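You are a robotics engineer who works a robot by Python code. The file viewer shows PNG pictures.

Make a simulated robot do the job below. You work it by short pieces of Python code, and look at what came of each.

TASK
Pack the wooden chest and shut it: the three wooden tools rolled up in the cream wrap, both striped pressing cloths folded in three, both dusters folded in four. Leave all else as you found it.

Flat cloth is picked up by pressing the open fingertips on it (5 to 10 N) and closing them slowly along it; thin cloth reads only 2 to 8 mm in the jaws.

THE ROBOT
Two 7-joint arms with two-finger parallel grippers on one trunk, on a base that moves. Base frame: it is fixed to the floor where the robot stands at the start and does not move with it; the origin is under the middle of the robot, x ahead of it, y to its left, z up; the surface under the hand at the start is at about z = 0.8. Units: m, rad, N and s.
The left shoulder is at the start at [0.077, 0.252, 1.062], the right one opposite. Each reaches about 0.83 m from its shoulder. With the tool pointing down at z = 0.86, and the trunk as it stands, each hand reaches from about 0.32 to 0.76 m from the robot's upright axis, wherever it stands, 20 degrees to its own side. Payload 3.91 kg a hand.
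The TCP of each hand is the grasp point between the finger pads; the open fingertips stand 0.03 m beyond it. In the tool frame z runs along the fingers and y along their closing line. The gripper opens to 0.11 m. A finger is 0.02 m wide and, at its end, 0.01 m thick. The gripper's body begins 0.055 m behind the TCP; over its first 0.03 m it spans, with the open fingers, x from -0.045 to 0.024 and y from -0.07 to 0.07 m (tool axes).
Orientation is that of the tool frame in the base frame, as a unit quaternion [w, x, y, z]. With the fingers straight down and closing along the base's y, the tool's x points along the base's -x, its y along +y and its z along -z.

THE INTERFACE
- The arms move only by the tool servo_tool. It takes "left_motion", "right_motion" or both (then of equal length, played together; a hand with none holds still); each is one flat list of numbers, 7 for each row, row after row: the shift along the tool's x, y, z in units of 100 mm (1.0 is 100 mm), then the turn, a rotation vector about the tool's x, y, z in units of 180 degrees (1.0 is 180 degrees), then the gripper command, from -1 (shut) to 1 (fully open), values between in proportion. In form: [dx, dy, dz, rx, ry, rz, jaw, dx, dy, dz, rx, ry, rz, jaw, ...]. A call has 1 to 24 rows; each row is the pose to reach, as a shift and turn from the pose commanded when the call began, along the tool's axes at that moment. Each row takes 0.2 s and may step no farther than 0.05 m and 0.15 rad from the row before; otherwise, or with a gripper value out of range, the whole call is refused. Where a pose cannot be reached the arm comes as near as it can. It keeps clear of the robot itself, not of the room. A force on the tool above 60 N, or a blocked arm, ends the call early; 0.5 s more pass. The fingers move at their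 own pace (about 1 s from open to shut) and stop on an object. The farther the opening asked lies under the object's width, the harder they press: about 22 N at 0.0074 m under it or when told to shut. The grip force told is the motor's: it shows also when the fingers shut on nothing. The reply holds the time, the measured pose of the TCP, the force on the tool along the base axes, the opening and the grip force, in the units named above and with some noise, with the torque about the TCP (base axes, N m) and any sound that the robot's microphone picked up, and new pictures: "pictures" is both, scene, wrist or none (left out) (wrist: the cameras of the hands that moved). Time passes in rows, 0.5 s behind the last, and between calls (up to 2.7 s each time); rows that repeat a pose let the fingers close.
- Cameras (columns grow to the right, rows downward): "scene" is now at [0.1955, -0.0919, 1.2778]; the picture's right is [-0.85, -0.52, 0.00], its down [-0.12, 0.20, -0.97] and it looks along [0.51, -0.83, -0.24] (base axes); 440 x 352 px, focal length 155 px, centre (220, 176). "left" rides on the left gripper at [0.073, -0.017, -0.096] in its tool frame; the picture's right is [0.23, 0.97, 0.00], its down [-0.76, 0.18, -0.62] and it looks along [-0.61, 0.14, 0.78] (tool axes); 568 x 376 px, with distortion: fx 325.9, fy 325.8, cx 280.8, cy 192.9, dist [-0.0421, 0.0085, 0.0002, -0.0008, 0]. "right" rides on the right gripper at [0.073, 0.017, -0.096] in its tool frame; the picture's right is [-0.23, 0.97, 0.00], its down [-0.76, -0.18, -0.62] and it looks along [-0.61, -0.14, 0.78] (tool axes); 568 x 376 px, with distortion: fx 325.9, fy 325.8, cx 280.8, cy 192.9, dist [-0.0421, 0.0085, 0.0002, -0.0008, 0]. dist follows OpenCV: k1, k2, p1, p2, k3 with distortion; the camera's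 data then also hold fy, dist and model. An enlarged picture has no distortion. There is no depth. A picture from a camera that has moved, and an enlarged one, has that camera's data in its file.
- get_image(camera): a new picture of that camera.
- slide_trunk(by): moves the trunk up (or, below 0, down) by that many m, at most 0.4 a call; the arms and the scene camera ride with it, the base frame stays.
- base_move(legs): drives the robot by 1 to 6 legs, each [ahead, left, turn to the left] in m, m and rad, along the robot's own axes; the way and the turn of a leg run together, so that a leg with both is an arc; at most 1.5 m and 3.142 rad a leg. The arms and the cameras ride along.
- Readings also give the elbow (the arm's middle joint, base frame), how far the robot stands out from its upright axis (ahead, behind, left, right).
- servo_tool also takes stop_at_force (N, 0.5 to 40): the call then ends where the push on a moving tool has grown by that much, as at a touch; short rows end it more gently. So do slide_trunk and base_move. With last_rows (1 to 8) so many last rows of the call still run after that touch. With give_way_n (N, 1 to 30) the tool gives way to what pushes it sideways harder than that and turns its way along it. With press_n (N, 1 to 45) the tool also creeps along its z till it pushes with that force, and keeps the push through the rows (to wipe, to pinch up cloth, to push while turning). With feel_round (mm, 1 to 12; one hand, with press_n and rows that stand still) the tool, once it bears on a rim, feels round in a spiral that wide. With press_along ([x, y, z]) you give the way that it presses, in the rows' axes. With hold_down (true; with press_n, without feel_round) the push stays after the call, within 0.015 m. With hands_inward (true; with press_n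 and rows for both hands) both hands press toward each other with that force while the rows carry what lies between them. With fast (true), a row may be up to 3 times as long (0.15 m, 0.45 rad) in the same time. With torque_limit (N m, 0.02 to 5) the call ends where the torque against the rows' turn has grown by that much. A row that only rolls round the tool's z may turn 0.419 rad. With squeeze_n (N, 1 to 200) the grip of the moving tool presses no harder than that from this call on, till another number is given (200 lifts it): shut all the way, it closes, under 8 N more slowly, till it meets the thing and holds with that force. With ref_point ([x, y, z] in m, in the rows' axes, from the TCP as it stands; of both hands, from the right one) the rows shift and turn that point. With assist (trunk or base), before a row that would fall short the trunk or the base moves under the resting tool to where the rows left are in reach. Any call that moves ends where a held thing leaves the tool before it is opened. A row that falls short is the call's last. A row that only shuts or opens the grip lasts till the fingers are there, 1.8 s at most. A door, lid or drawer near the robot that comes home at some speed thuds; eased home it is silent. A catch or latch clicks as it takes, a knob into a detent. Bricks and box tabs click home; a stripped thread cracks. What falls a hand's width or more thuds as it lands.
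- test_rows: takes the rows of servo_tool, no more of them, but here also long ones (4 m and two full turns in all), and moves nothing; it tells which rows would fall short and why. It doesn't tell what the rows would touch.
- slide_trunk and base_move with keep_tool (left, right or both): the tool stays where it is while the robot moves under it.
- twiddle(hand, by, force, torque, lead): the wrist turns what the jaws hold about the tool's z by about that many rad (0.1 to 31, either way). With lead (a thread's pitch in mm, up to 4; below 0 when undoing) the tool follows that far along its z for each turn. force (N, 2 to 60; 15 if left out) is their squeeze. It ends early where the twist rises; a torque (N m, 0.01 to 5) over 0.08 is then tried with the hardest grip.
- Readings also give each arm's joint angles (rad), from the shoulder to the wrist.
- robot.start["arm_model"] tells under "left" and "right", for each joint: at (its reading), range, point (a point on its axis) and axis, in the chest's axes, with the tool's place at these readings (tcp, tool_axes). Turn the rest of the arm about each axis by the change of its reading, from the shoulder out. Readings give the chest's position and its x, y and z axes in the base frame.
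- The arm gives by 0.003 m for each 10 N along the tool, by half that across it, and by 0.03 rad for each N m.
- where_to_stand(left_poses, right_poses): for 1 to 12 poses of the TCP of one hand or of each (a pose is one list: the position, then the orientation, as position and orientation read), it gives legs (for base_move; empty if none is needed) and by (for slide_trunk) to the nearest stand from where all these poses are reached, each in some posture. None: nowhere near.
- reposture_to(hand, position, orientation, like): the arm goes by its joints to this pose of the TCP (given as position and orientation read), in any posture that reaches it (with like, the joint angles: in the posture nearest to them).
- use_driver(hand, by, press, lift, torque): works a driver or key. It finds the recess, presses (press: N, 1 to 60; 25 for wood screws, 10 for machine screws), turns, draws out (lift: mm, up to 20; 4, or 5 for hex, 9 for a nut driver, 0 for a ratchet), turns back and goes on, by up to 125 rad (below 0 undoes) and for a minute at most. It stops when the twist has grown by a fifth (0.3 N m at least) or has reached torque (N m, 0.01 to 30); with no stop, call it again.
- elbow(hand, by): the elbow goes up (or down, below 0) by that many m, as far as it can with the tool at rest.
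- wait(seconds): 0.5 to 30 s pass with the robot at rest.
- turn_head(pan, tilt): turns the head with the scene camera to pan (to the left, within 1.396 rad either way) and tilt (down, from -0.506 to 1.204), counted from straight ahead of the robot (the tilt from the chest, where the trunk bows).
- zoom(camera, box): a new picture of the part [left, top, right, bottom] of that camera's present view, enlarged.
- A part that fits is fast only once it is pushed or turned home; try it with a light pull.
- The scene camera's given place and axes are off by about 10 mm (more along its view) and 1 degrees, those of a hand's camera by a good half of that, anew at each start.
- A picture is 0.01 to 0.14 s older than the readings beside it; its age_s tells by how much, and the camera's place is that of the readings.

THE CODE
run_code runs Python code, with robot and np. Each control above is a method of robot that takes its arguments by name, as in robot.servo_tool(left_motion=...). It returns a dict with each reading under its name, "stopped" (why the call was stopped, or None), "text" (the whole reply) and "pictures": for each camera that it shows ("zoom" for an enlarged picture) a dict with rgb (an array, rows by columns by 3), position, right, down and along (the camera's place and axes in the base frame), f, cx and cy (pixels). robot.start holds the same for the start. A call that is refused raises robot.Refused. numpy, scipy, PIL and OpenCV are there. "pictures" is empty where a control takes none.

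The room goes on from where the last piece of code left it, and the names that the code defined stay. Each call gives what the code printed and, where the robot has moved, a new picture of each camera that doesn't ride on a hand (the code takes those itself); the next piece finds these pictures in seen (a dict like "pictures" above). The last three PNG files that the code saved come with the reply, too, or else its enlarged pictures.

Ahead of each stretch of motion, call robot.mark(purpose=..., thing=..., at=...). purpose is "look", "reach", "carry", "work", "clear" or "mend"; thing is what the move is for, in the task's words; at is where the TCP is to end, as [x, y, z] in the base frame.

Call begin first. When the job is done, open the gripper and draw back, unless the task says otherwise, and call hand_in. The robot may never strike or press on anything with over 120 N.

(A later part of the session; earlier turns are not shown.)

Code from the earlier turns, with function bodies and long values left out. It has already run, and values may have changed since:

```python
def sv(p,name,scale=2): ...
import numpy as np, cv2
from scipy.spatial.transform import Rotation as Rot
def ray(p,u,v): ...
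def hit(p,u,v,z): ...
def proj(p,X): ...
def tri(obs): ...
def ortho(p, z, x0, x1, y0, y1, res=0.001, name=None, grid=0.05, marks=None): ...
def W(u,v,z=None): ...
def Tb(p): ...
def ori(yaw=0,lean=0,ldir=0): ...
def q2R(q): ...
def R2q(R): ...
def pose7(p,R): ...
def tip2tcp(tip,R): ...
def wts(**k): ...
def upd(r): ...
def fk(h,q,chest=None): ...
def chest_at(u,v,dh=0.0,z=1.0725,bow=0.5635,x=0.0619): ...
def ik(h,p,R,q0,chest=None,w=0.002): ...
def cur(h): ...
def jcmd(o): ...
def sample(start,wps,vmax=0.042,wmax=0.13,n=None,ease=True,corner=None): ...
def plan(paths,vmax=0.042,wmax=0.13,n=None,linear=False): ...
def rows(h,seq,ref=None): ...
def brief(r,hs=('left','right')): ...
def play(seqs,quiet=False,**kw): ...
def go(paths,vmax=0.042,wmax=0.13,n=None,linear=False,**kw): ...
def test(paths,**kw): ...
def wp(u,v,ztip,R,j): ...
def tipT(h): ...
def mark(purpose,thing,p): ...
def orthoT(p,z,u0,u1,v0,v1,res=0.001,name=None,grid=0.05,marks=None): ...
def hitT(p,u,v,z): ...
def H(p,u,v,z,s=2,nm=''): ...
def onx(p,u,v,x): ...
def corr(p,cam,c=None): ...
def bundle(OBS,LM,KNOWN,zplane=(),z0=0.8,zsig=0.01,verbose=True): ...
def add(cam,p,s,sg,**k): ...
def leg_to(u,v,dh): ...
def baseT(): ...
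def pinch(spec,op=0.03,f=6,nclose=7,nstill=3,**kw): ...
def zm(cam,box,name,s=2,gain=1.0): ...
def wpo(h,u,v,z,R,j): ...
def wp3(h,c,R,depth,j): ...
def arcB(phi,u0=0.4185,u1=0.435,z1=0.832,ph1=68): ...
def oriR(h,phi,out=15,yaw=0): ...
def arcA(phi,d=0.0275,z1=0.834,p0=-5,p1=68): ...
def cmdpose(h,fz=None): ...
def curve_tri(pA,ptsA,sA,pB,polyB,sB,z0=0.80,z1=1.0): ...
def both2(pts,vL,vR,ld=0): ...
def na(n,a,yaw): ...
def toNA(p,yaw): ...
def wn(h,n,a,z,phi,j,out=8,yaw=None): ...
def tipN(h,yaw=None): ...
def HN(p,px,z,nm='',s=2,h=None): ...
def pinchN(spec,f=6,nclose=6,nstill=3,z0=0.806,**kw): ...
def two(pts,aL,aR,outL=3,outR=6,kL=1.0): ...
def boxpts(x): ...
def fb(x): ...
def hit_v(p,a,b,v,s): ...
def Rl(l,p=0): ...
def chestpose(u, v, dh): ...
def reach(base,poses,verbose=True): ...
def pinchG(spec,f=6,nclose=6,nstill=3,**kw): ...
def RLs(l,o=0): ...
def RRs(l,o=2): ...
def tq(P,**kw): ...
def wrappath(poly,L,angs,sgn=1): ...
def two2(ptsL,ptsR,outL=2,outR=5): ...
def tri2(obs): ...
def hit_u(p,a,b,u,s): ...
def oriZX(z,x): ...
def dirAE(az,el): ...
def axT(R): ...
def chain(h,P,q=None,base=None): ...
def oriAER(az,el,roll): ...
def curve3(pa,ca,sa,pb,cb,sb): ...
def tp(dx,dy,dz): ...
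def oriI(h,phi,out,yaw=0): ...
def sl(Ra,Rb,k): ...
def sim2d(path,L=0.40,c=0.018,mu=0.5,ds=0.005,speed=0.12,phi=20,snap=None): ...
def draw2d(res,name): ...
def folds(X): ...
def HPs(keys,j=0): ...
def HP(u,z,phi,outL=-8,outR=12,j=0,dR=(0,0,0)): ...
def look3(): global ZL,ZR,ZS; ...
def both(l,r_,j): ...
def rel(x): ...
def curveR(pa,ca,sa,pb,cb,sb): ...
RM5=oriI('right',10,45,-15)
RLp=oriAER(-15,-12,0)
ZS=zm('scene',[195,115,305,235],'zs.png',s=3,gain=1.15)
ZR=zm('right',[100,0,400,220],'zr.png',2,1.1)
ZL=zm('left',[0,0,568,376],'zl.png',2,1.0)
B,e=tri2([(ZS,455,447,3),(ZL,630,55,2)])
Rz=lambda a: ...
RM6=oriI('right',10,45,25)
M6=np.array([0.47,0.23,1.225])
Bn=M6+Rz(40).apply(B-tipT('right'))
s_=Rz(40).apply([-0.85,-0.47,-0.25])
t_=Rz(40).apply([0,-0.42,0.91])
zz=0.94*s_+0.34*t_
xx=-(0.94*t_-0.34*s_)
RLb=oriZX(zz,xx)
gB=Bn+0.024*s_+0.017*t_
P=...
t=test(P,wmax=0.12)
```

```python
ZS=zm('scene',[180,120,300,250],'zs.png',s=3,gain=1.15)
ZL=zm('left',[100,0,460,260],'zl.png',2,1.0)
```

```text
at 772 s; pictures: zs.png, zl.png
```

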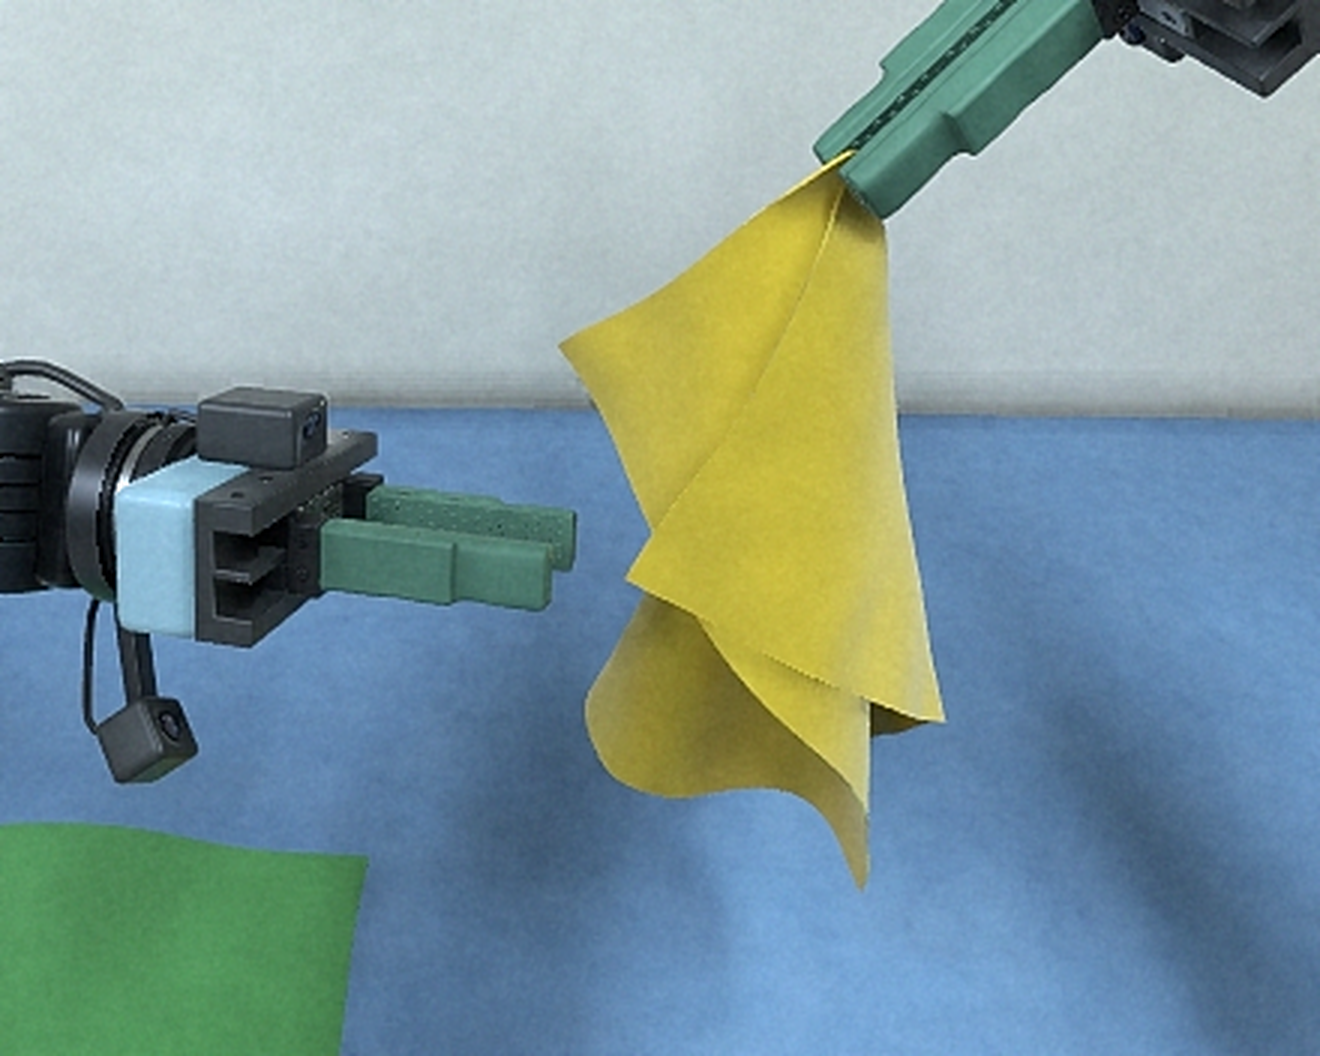

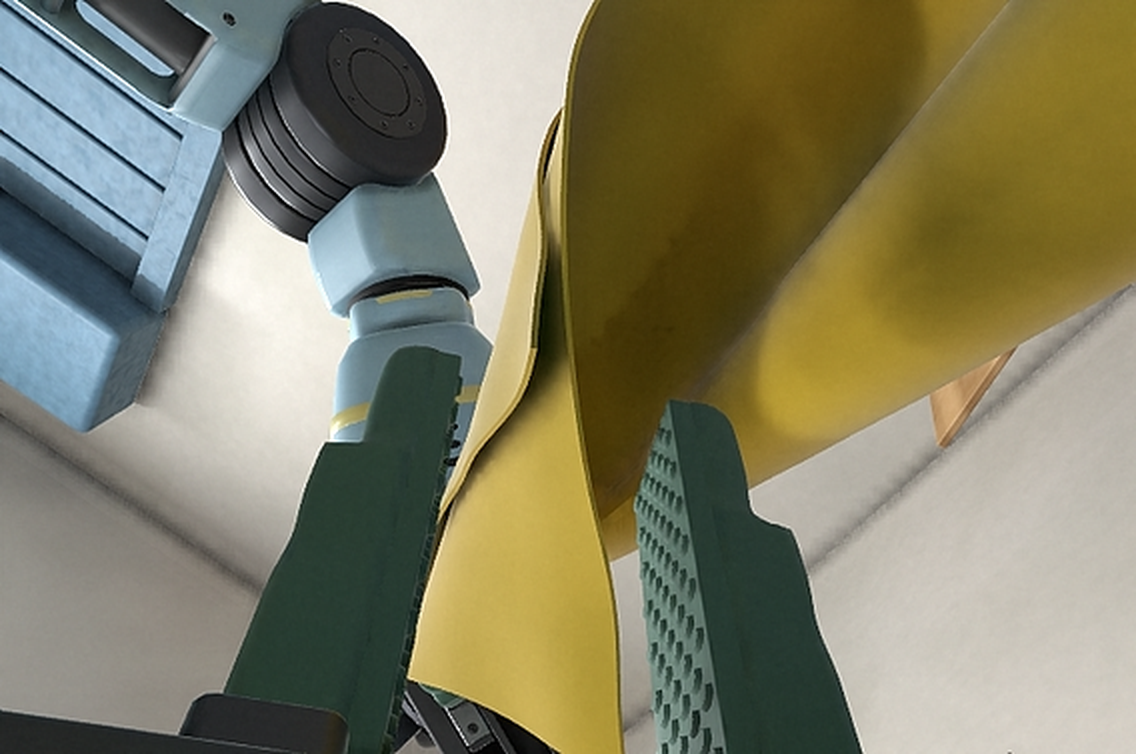

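```python
ZR=zm('right',[150,0,450,220],'zr.png',2,1.1)
print('B',*tri2([(ZS,626,578,3),(ZL,533,348,2)]))
print('other side edge'); curve3(ZS,[(580,375),(600,410),(625,465),(652,528),(697,615),(760,700)],3,ZL,[(620,754),(617,620),(600,530),(583,440),(571,350),(565,230),(567,100),(580,30),(597,0)],2)
print('B top'); curve3(ZS,[(652,528),(700,465),(750,400)],3,ZL,[(533,348),(527,385),(505,420),(470,460),(445,510)],2)
print('B side'); curve3(ZS,[(660,597),(697,615),(760,652)],3,ZL,[(533,348),(540,280),(545,230),(540,180),(548,135),(562,108)],2)
```

```text
B [0.4425 0.2908 1.0961] [0.0003, 0.0003]
other side edge
   (array([0.4964, 0.3056, 1.1387]), [0.0001, 0.0001])
   (array([0.488 , 0.2987, 1.1302]), [0.0001, 0.0001])
   (array([0.4732, 0.2906, 1.1185]), [0.0002, 0.0002])
   (array([0.4564, 0.2819, 1.1053]), [0.0, 0.0])
   (array([0.4359, 0.2676, 1.0864]), [0.0001, 0.0001])
   (array([0.4182, 0.2478, 1.0673]), [0.0001, 0.0001])
B top
   (array([0.4461, 0.2835, 1.1133]), [0.0, 0.0])
   (array([0.4456, 0.2712, 1.1382]), [0.0, 0.0])
   (array([0.4475, 0.2586, 1.1605]), [0.0, 0.0])
B side
   (array([0.4376, 0.2799, 1.0922]), [0.0, 0.0])
   (array([0.4329, 0.2683, 1.0892]), [0.0, 0.0])
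   (array([0.4226, 0.2492, 1.0835]), [0.0, 0.0])
at 772 s; pictures: zr.png
```

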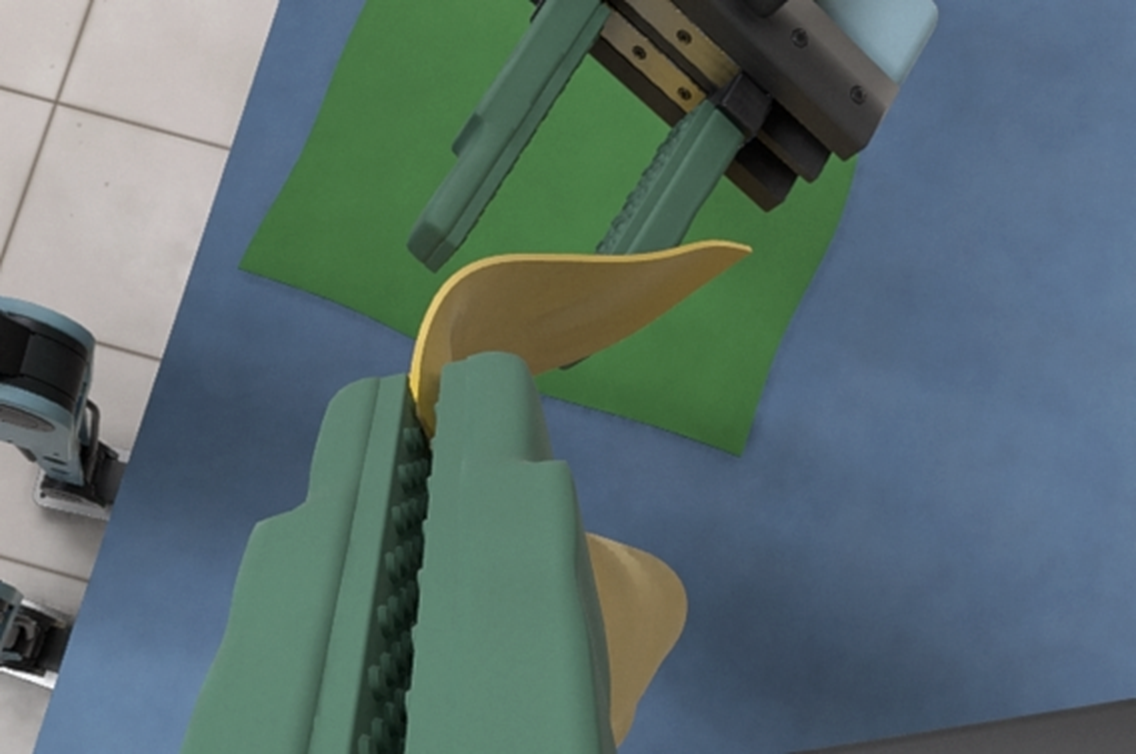

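```python
Ac,e=tri2([(ZS,559,346,3),(ZR,751,250,2)]); print('A',Ac,e)
curve3(ZS,[(610,322),(660,292),(720,247)],3,ZR,[(751,250),(715,241),(670,247),(620,257),(560,256),(500,257),(460,272),(430,305)],2)
curve3(ZS,[(580,375),(600,410)],3,ZR,[(751,250),(700,283),(650,316),(600,347),(540,375)],2)
s0=np.array([0.488,0.2987,1.1302])-Ac; s0/=np.linalg.norm(s0); print(s0)
```

```text
A [0.5077 0.3135 1.1441] [0.0012, 0.0012]
   (array([0.4877, 0.2977, 1.1638]), [0.0001, 0.0001])
   (array([0.4763, 0.2842, 1.1806]), [0.0, 0.0])
   (array([0.4657, 0.2698, 1.2008]), [0.0, 0.0])
   (array([0.4979, 0.3054, 1.1378]), [0.0, 0.0])
   (array([0.489 , 0.2986, 1.1296]), [0.0, 0.0])
[-0.69635222 -0.52314786 -0.49133482]
at 772 s; pictures: none, as the robot has not moved
```

```python
RM7=oriI('right',10,45,53); M7=np.array([0.445,0.215,1.185])
An=M7+Rz(28).apply(Ac-tipT('right')); zz=np.array(dirAE(-114,-12)); RLa=oriAER(-114,-12,0); print(An)
gA=An+0.029*np.array(dirAE(-114,0))
P={'left':[wp(0.465,0.345,1.11,sl(RLb,RLa,0.5),0.03),wp(*(gA-0.052*zz),RLa,0.03)],'right':[wp(0.458,0.22,1.21,sl(RM6,RM7,0.5),0),wp(*M7,RM7,0)]}
t=test(P,wmax=0.12); chain('left',P['left']); chain('right',P['right'])
if 'every row' in t['text']:
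    mark('reach','yellow duster',wp(*gA,RLa,0)[0])
    r=go(P,wmax=0.10,vmax=0.02)
```

```text
[0.43995634 0.30569443 1.10436618]
N 5 every row is in reach
left [ 2.19  0.45 -2.21  1.19  0.46  1.32  1.35] 0.0 elb [0.28 0.69 1.23] wr [0.54 0.55 1.12]
left [ 2.27  0.4  -2.21  1.22  0.35  1.3   1.25] 0.0 elb [0.28 0.67 1.26] wr [0.54 0.52 1.16]
right [ 2.12  0.44 -1.23  1.05  2.31 -1.79  1.71] 0.0 elb [ 0.29 -0.06  1.24] wr [0.53 0.08 1.36]
right [ 2.09  0.38 -1.24  0.96  2.31 -1.95  1.5 ] 0.0 elb [ 0.3  -0.03  1.23] wr [0.55 0.1  1.34]
t=774.1 
 left T[0.4613 0.3526 1.1217] z^[-0.4  -0.89 -0.21] open 0.0298 grip 0.0 F[-1.   2.5  0.7] q[ 2.25  0.42 -2.16  1.22  0.3   1.28  1.28] elbowT[0.28 0.68 1.25]
 right T[0.4598 0.1994 1.2059] z^[-0.49  0.53 -0.7 ] open 0.0027 grip 10.4 F[-0.2 -0.6  0.5] q[ 2.08  0.38 -1.22  0.97  2.3  -1.95  1.51] elbowT[ 0.3  -0.04  1.23]
  > left joints allow a turn about the tool's z of: [4.887, -1.92]
  > right joints allow a turn about the tool's z of: [1.745, -4.538]
 rows 5 err 0.0006
at 774 s; pictures: scene
```

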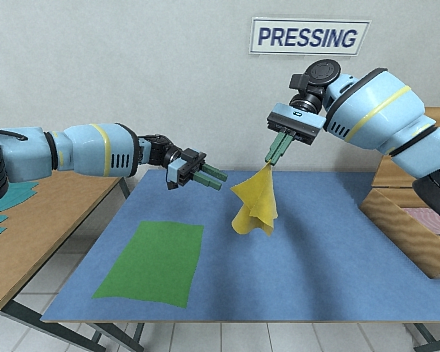

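```python
ZS=zm('scene',[195,130,295,230],'zs.png',s=3,gain=1.15)
ZL=zm('left',[150,20,410,240],'zl.png',2,1.0)
ZR=zm('right',[150,0,450,220],'zr.png',2,1.1)
```

```text
at 778 s; pictures: zs.png, zl.png, zr.png
```

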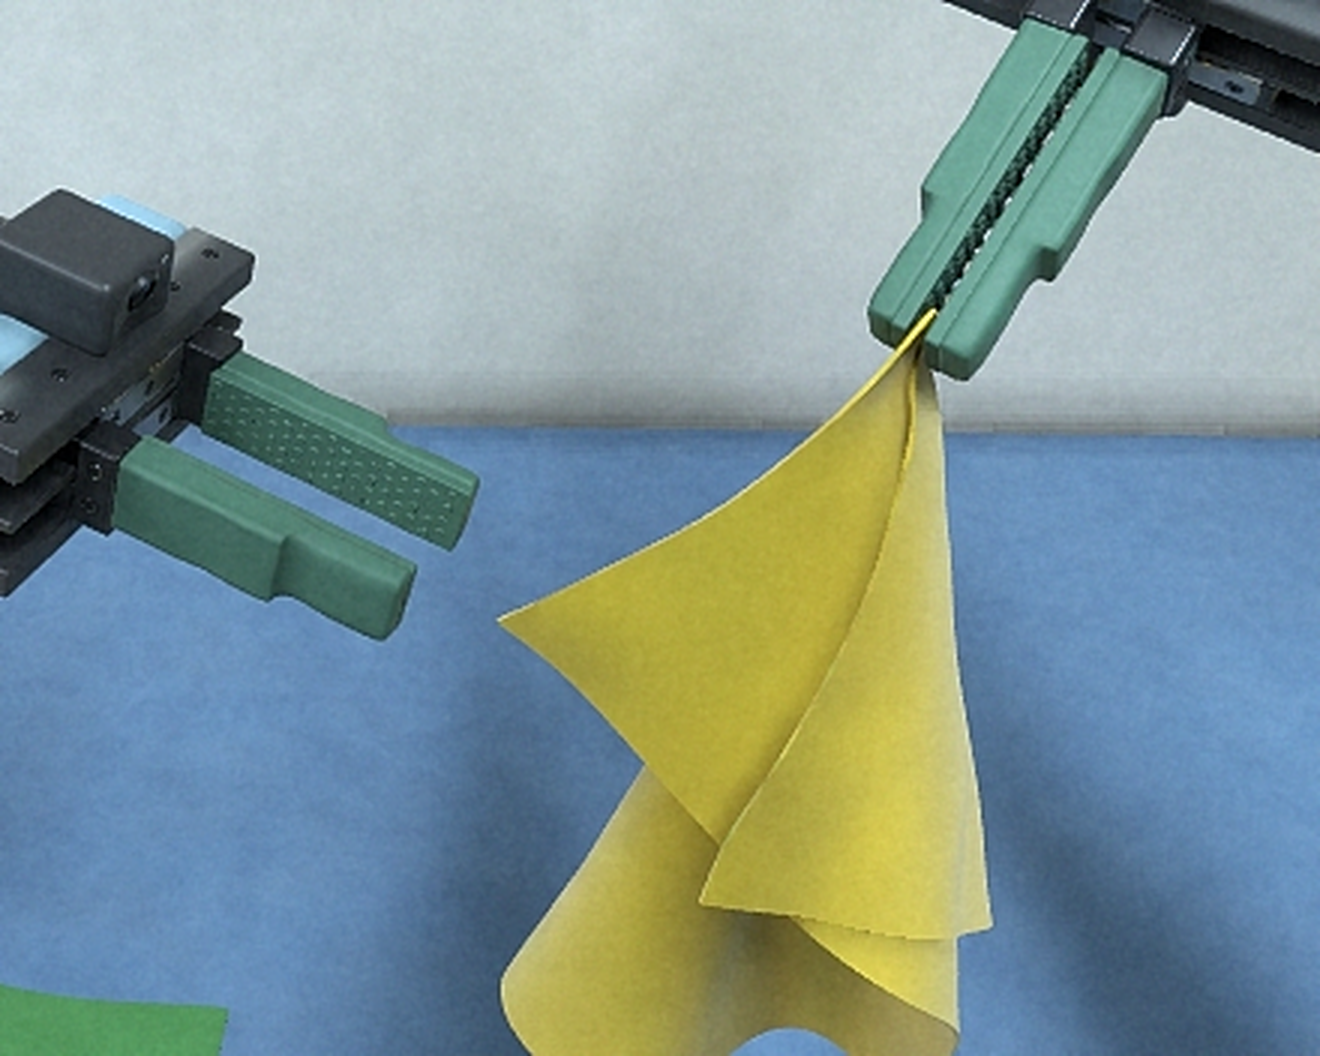

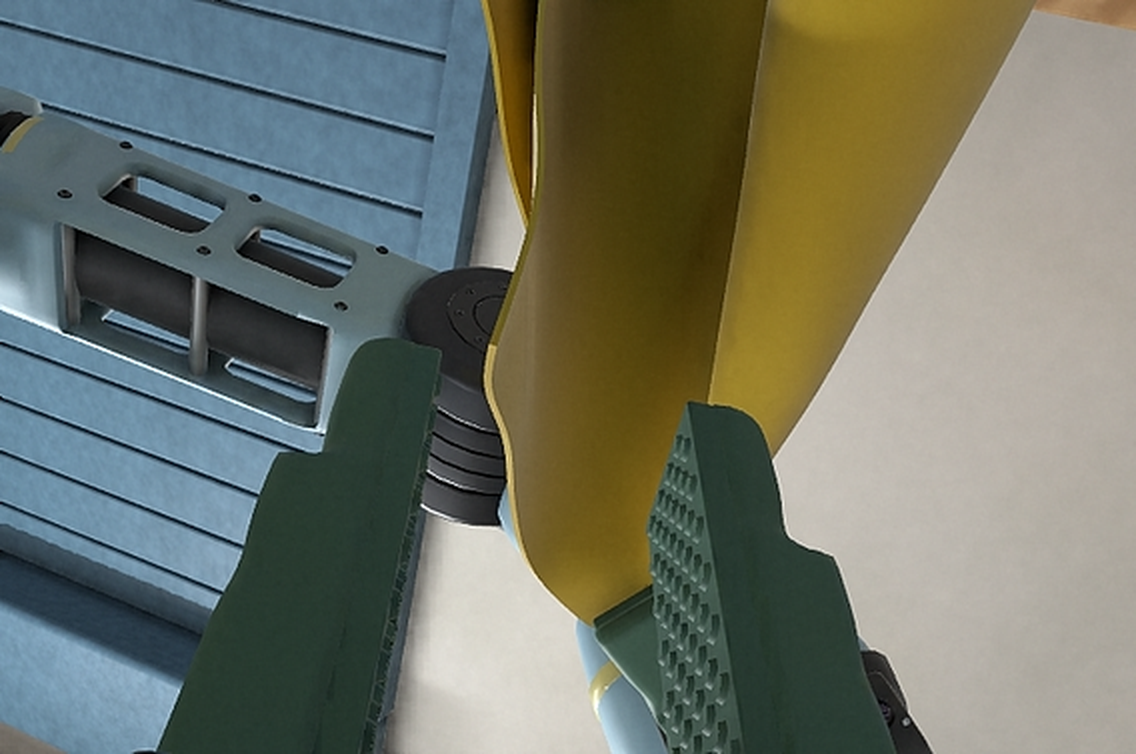

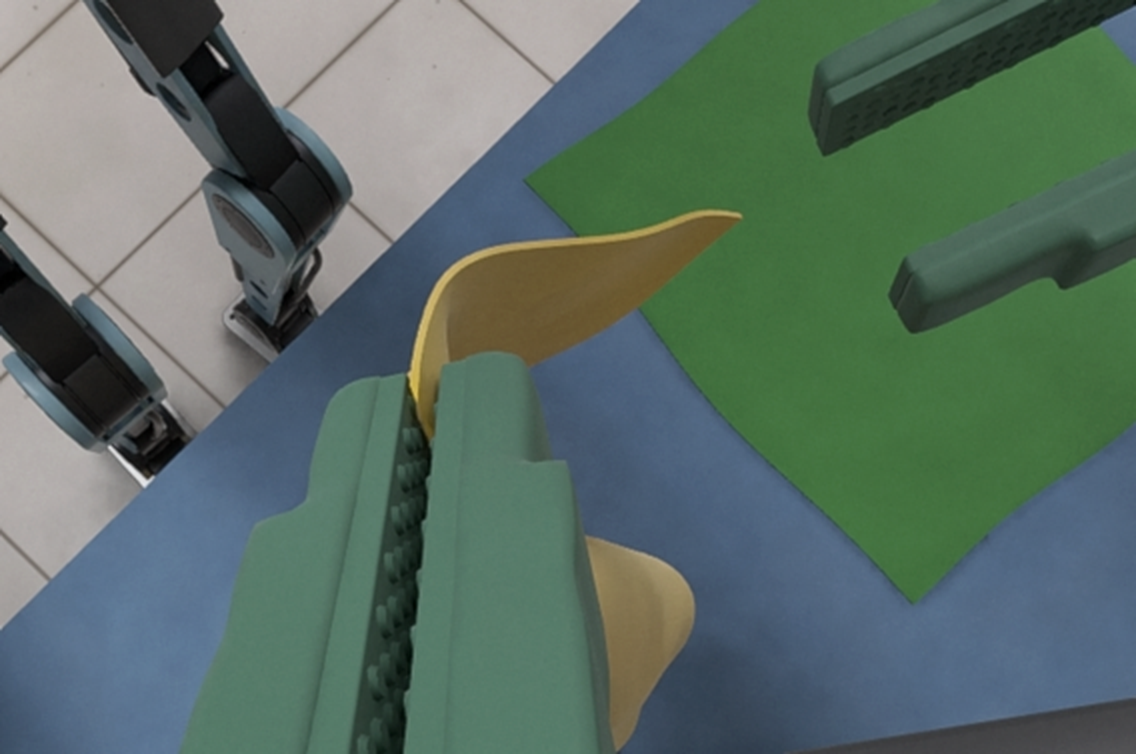

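```python
A=axT(cur('left')[1]); t=tipT('left')
c,e=tri2([(ZS,498,620,3),(ZL,491,345,2)]); print('A',c,e,rel(c))
f1,e=tri2([(ZS,451,550,3),(ZL,689,402,2)]); print('far pad low',f1,e,rel(f1))
bias=rel(f1)-np.array([0.01,0.0155,0]); print(bias)
cr=rel(c)-bias; print(cr)
g=t+A.T@np.array([cr[0]-0.006,cr[1]+0.001,cr[2]+0.029])
print(g,gA)
if np.linalg.norm(g-gA)<0.015:
    r=go({'left':[wp(*g,RLa,0.026)]},vmax=0.018,quiet=True)
    r=play({'left':[wp(*g,RLa,0)]},squeeze_n=200)
    ZS=zm('scene',[195,130,295,230],'zs.png',s=3,gain=1.15)
    ZL=zm('left',[150,20,410,240],'zl.png',2,1.0)
```

```text
A [0.4322 0.3079 1.1108] [0.0005, 0.0005] [-0.0002 -0.0085  0.0237]
far pad low [0.465  0.3184 1.1069] [0.0003, 0.0003] [0.0082 0.0171 0.0021]
[-0.0018  0.0016  0.0021]
[ 0.0016 -0.0101  0.0216]
[0.42056082 0.28350244 1.10910215] [0.42816098 0.27920161 1.10436618]
t=780.1 
 left T[0.433  0.3101 1.1151] z^[-0.4  -0.89 -0.21] open 0.0021 grip 22.0 F[-1.2  2.5  0.7] q[ 2.25  0.39 -2.13  1.35  0.3   1.14  1.27] elbowT[0.29 0.67 1.25]
  > left joints allow a turn about the tool's z of: [5.061, -1.92]
 rows 1 err 0.0006
at 783 s; pictures: scene, zs.png, zl.png
```

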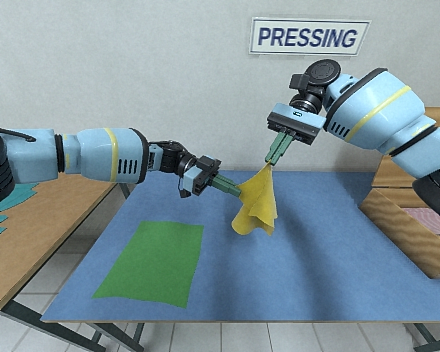

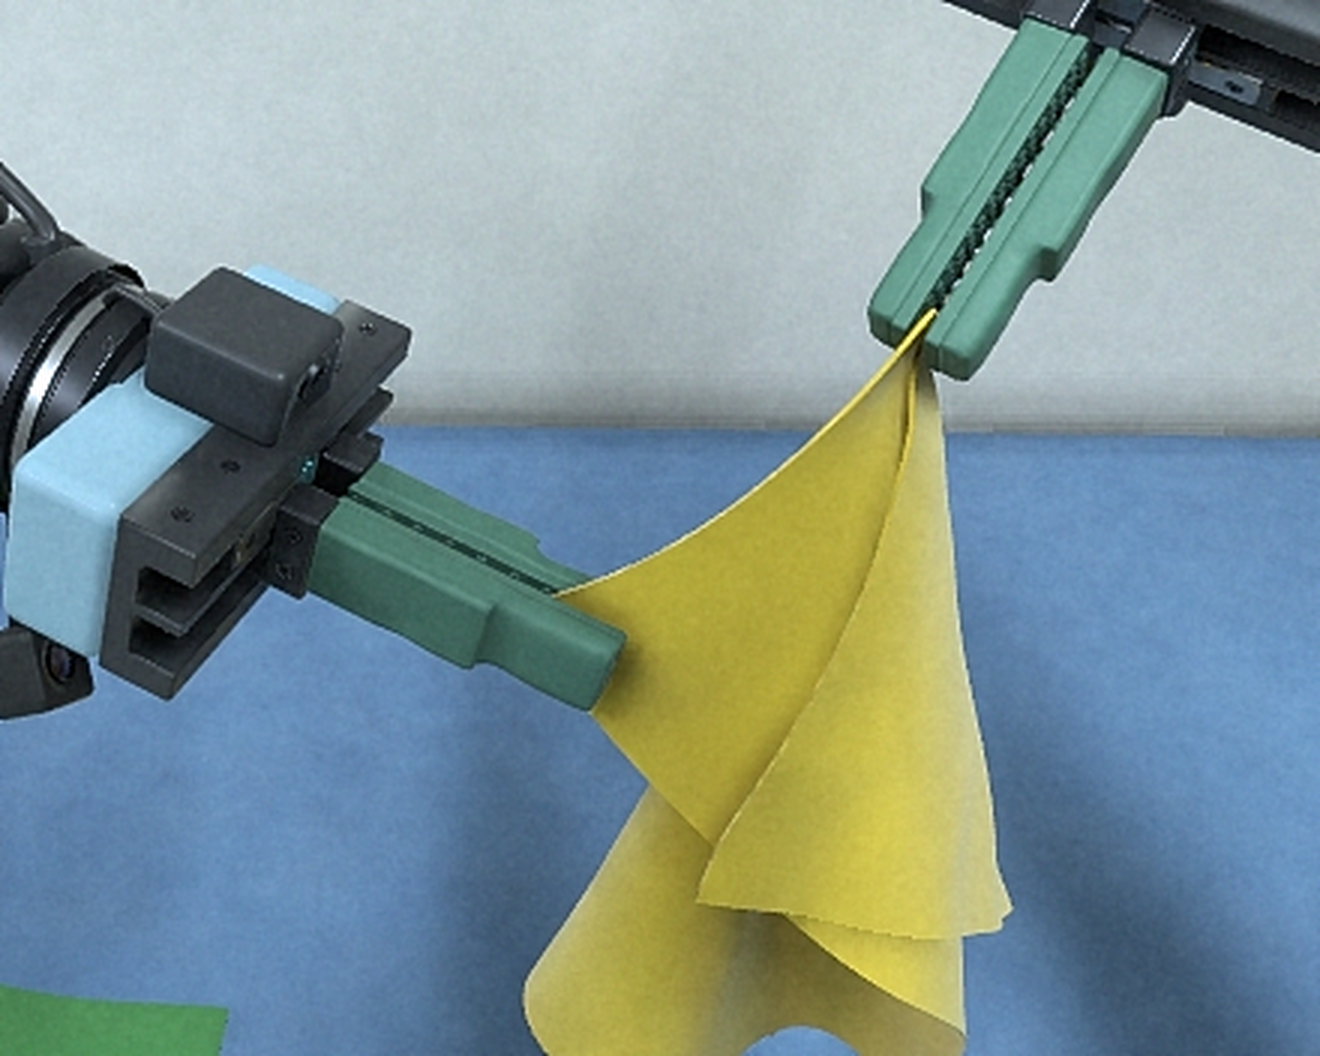

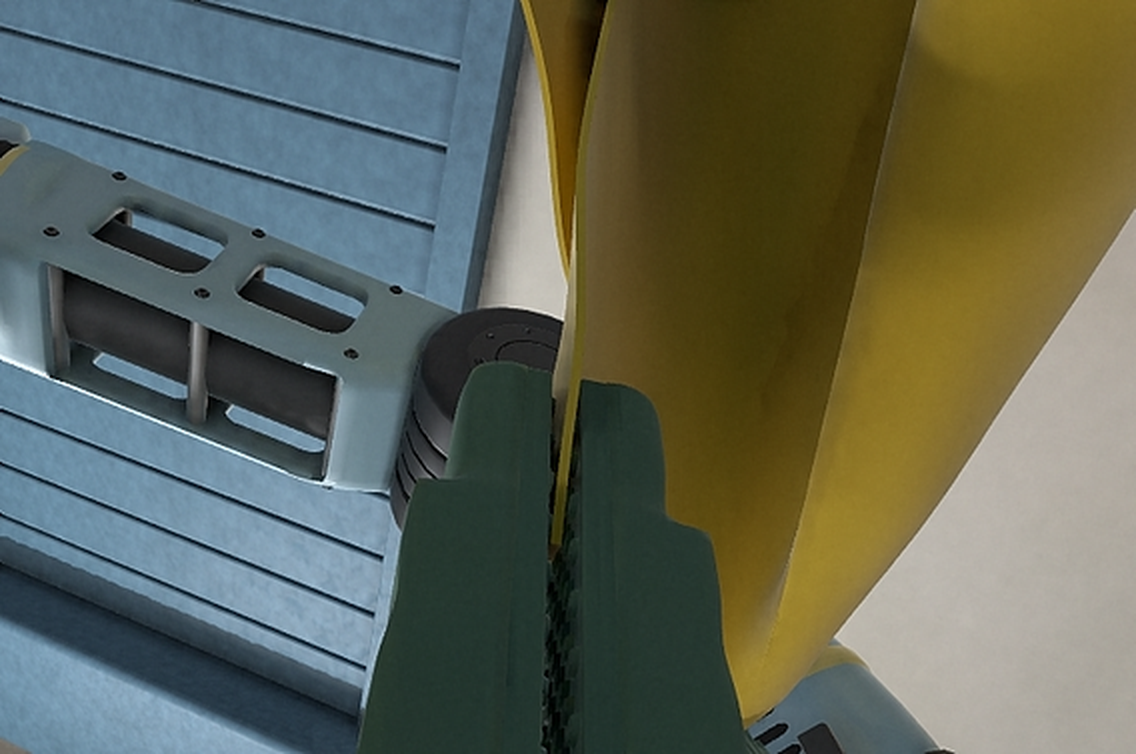

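```python
tl=tipT('left'); tr=tipT('right'); A=axT(RM7)
RLh=oriR('left',30,30,10); RRw=oriAER(35,-15,0)
P={'left':[wp(*tl,RLa,0),wp(0.43,0.30,1.14,RLa,0),wp(0.49,0.34,1.23,sl(RLa,RLh,0.55),0),wp(0.53,0.35,1.30,RLh,0)],
   'right':[wp(*tr,RM7,0.02),wp(*(tr-0.035*A[2]+np.array([0,-0.01,0])),RM7,0.03),wp(0.46,0.15,1.19,ori(10,35,215),0.03),wp(0.45,0.20,1.16,RRw,0.03)]}
t=test(P,wmax=0.135); chain('left',P['left']); chain('right',P['right'])
if 'every row' in t['text']:
    mark('work','yellow duster',P['left'][-1][0])
    r=go(P,wmax=0.135)
```

```text
N 19 every row is in reach
left [ 2.25  0.4  -2.13  1.35  0.31  1.14  1.27] 0.0 elb [0.29 0.67 1.25] wr [0.51 0.48 1.15]
left [ 2.3   0.42 -2.13  1.32  0.31  1.2   1.32] 0.0 elb [0.28 0.68 1.27] wr [0.52 0.5  1.19]
left [ 2.82  0.37 -2.41  1.42  0.14  0.88  1.63] 0.0 elb [0.2  0.67 1.4 ] wr [0.47 0.51 1.37]
left [ 2.97  0.25 -2.3   1.35 -0.58  0.83  2.3 ] 0.0 elb [0.17 0.63 1.44] wr [0.42 0.44 1.47]
right [ 2.08  0.37 -1.22  0.96  2.3  -1.95  1.5 ] 0.0 elb [ 0.3  -0.03  1.23] wr [0.55 0.1  1.34]
right [ 2.25  0.35 -1.52  0.75  2.5  -2.01  1.32] 0.0 elb [ 0.29 -0.02  1.27] wr [0.57 0.07 1.36]
right [ 2.29  0.85 -1.38  1.9   1.63 -1.36  0.94] 0.0 elb [ 0.21 -0.17  1.26] wr [0.36 0.08 1.37]
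right [ 1.85  1.03 -1.3   2.37  0.61 -0.84  1.08] 0.0 elb [ 0.18 -0.21  1.16] wr [0.28 0.08 1.22]
t=787.5 
 left T[0.514  0.3635 1.3227] z^[ 0.51 -0.42 -0.75] open 0.0021 grip 21.9 F[-1.2  1.6  1.8] q[ 2.87  0.33 -2.12  1.35 -0.82  0.91  2.44] elbowT[0.19 0.65 1.42]
 right T[0.4252 0.1837 1.1682] z^[ 0.79  0.55 -0.26] open 0.0296 grip 0.0 F[-0.7 -0.4  0.6] q[ 1.98  1.04 -1.44  2.37  0.58 -0.81  1.16] elbowT[ 0.18 -0.21  1.19]
  > left joints allow a turn about the tool's z of: [5.585, -0.698]
  > right joints allow a turn about the tool's z of: [3.316, -5.236]
 rows 19 err 0.0012
at 788 s; pictures: scene
```

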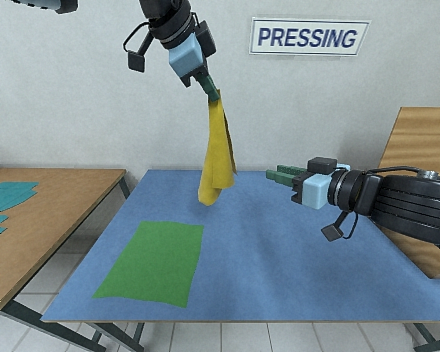

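```python
ZS=zm('scene',[140,80,300,260],'zs.png',s=3,gain=1.15)
ZL=zm('left',[0,0,568,376],'zl.png',2,1.0)
ZR=zm('right',[0,0,568,376],'zr.png',2,1.1)
```

```text
at 790 s; pictures: zs.png, zl.png, zr.png
```

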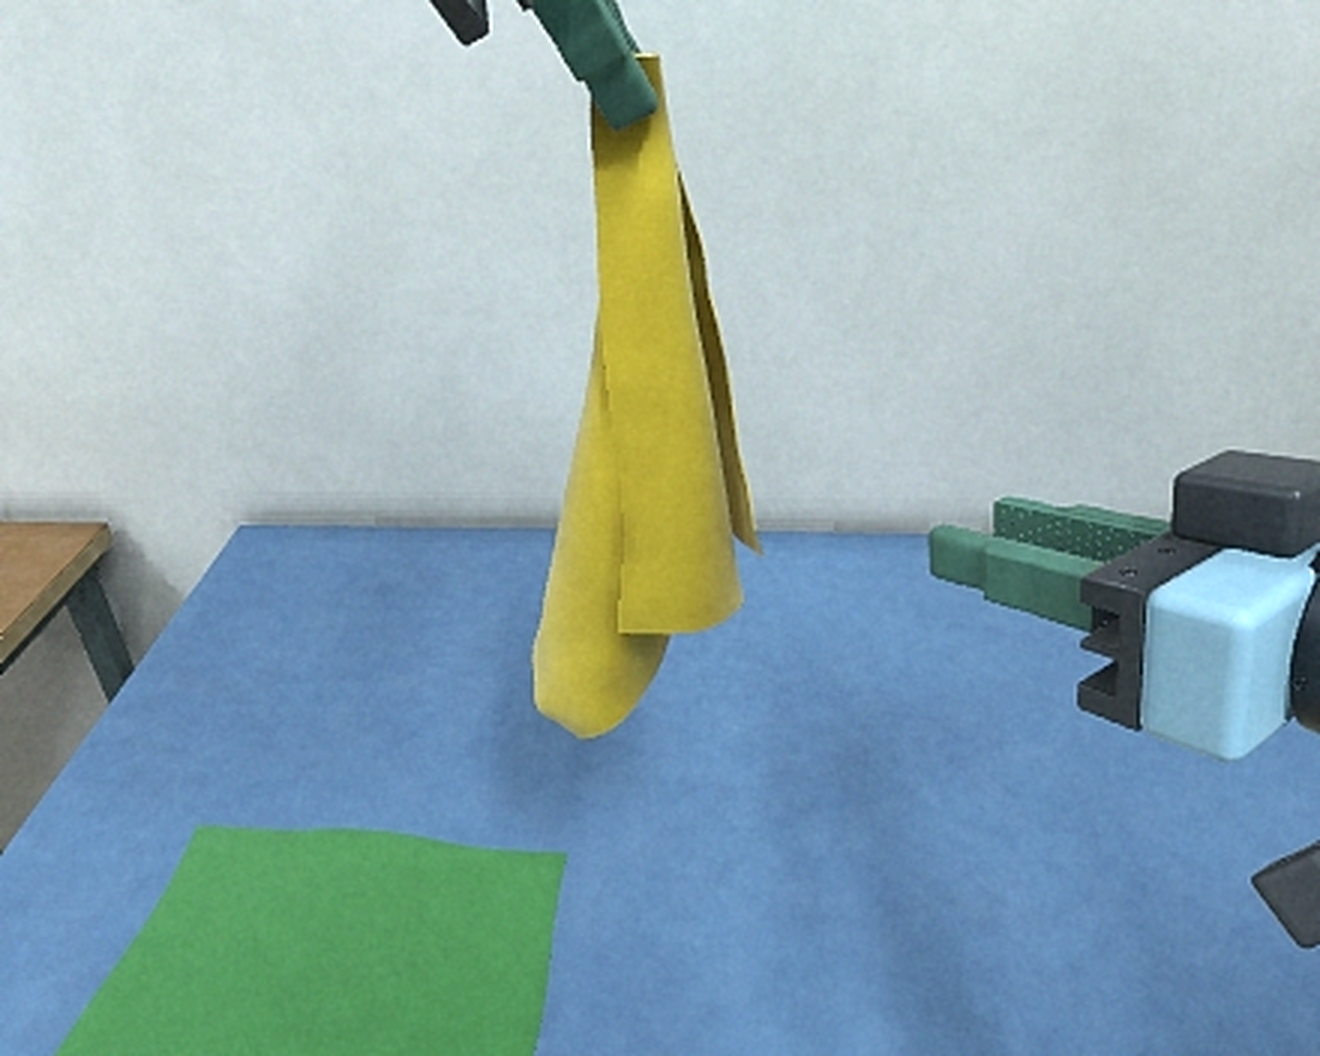

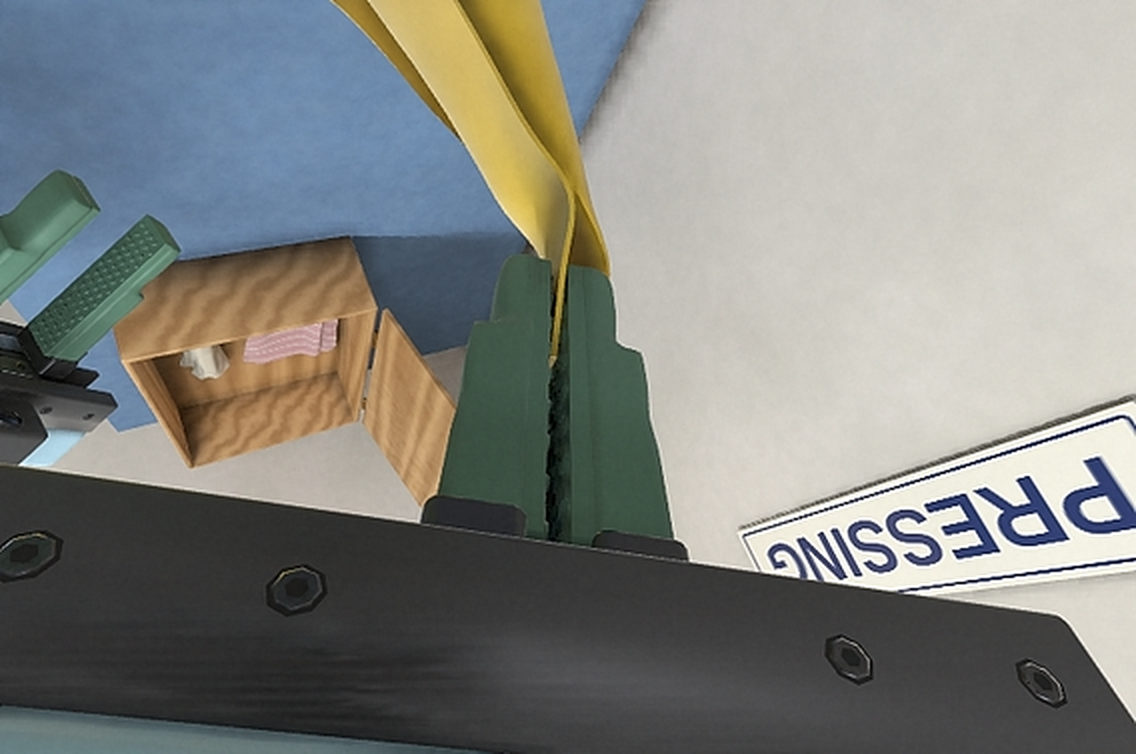

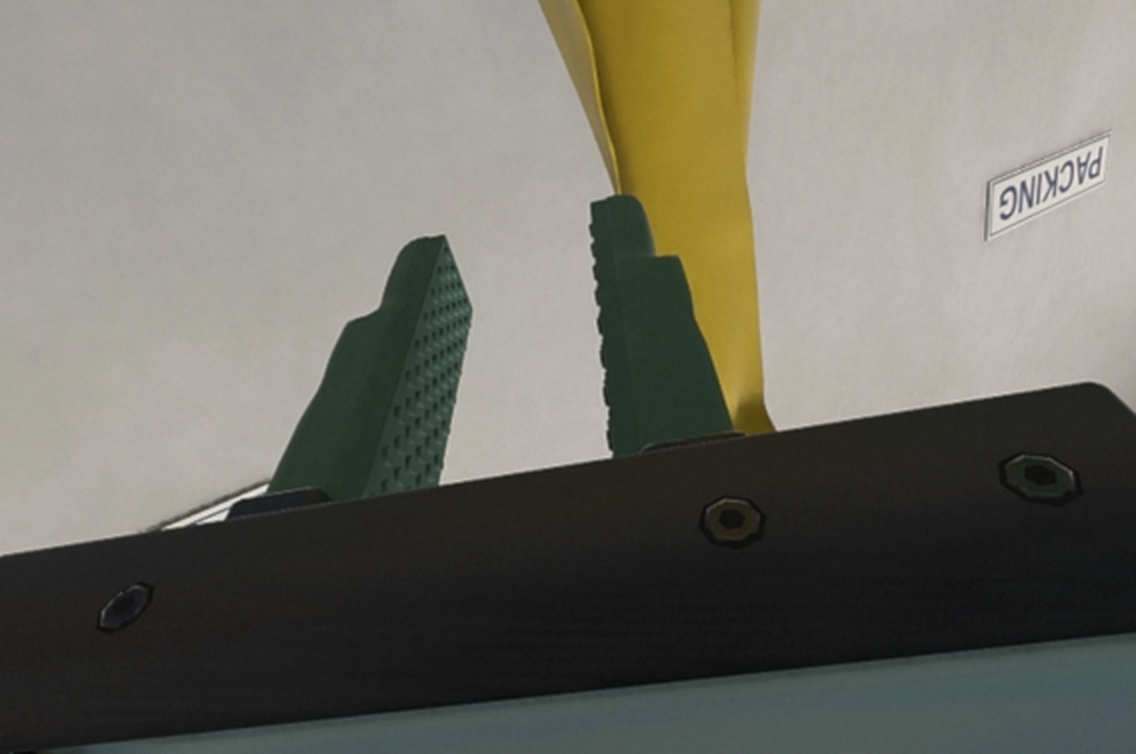

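```python
ZS2=zm('scene',[205,125,255,185],'zs.png',s=3,gain=1.2)
ZR2=zm('right',[240,0,400,130],'zr.png',2,1.3)
print('edge'); curve3(ZR,[(617,175),(606,120),(596,60),(585,20),(577,0)],2,ZS,[(680,172),(700,230),(715,310),(730,385),(740,455),(752,515),(763,553)],3)
```

```text
edge
   (array([0.5499, 0.2975, 1.1605]), [0.0002, 0.0002])
   (array([0.5444, 0.293 , 1.139 ]), [0.0, 0.0])
   (array([0.5372, 0.2879, 1.1187]), [0.0002, 0.0002])
   (array([0.5343, 0.2843, 1.106 ]), [0.0001, 0.0001])
   (array([0.5341, 0.2823, 1.0998]), [0.0001, 0.0001])
at 790 s; pictures: zs.png, zr.png
```

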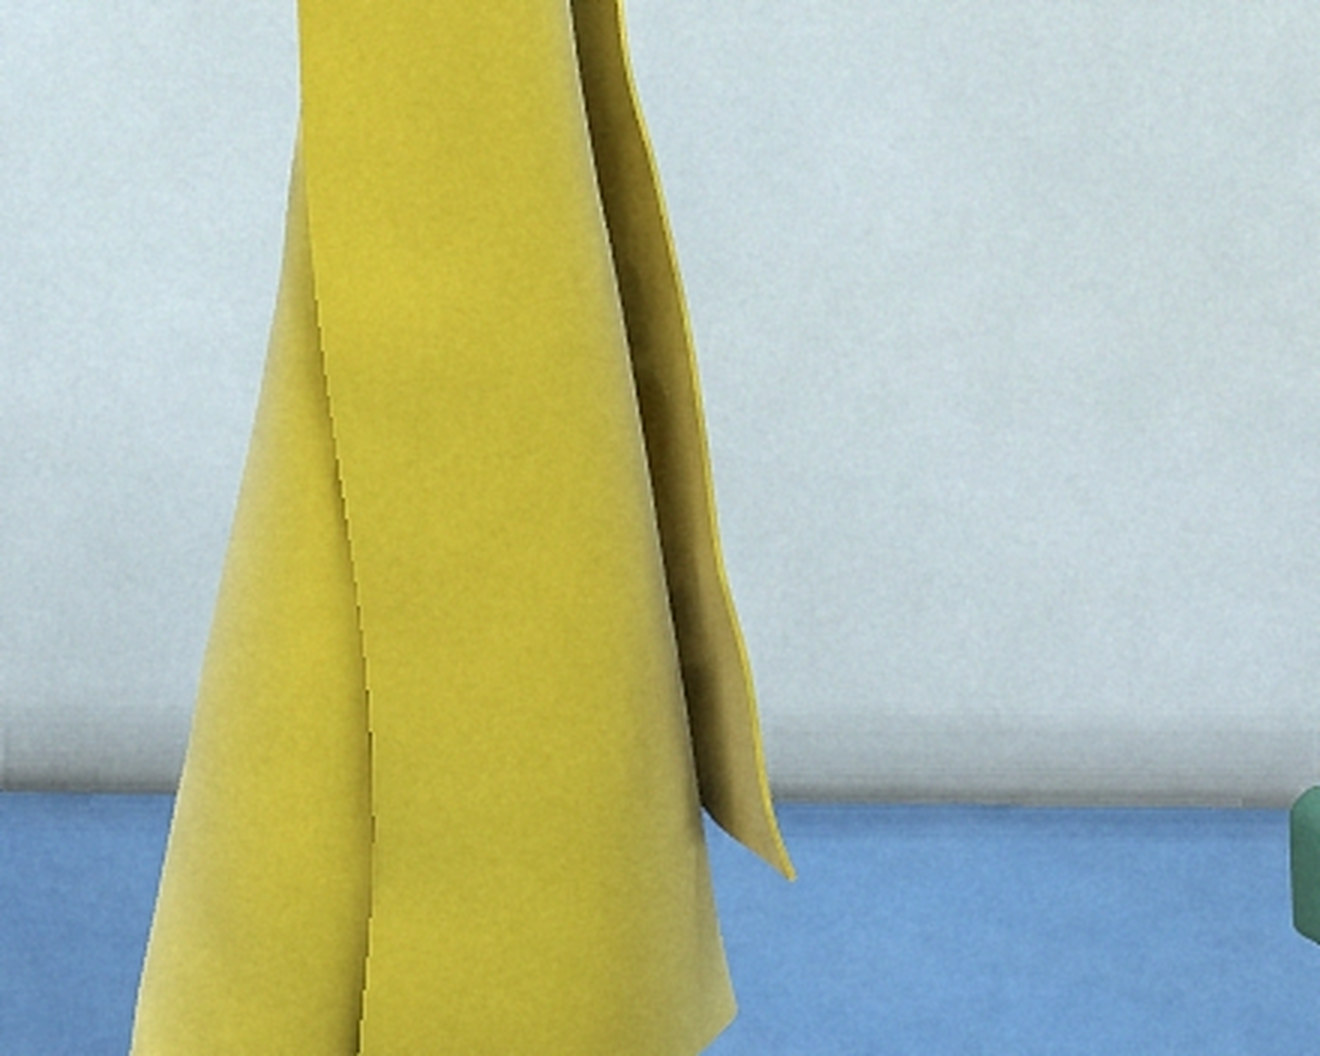

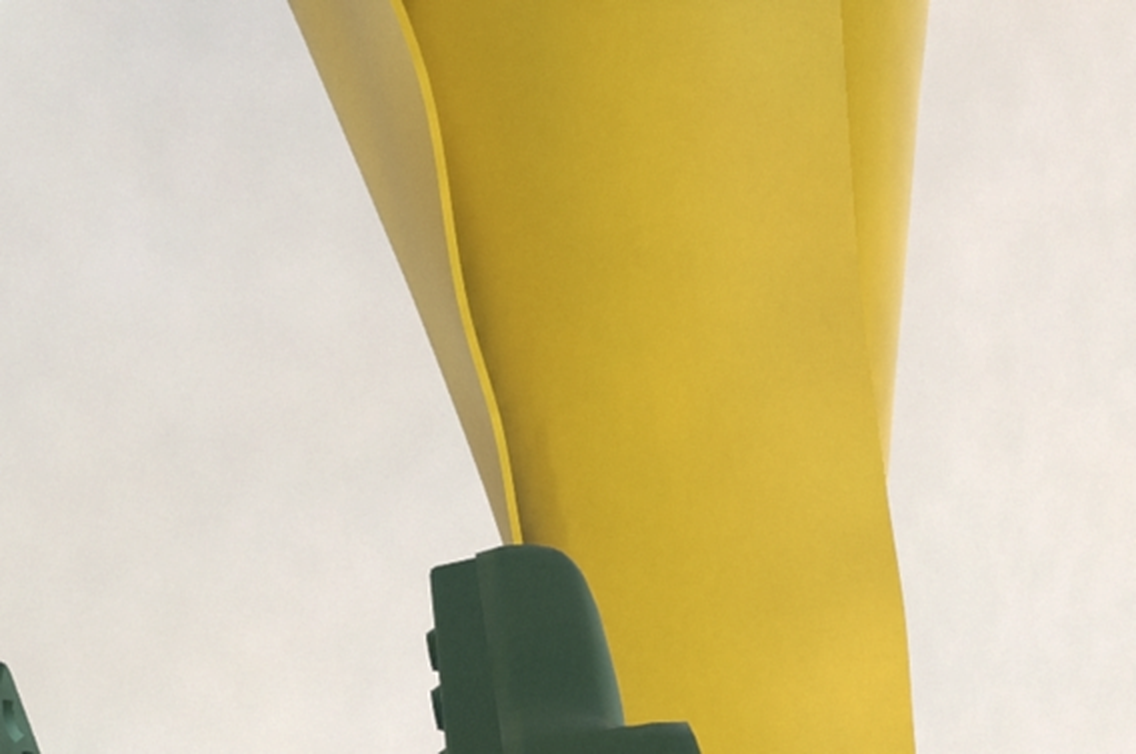

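```python
RRb=oriAER(25,-5,0)
P={'right':[wp(0.497,0.258,1.087,RRb,0.024)]}
t=test(P); chain('right',P['right'])
if 'every row' in t['text']:
    mark('reach','yellow duster',wp(0.55,0.287,1.085,RRb,0)[0])
    r=go(P,vmax=0.03)
    ZS=zm('scene',[205,135,275,215],'zs.png',s=3,gain=1.2)
    ZR=zm('right',[130,0,410,220],'zr.png',2,1.2)
    ZL=zm('left',[60,0,330,180],'zl.png',2,1.0)
```

```text
N 3 every row is in reach
right [ 1.63  0.72 -1.45  2.21 -0.12 -1.04  1.44] 0.0 elb [ 0.24 -0.14  1.09] wr [0.3  0.17 1.11]
t=792.0 
 right T[0.4706 0.2456 1.0896] z^[ 0.9   0.42 -0.08] open 0.0243 grip 0.0 F[-0.7 -0.1  0.8] q[ 1.62  0.73 -1.45  2.21 -0.13 -1.04  1.45] elbowT[ 0.24 -0.14  1.09]
  > right joints allow a turn about the tool's z of: [3.142, -5.411]
 rows 4 err 0.0007
at 792 s; pictures: scene, zs.png, zr.png, zl.png
```

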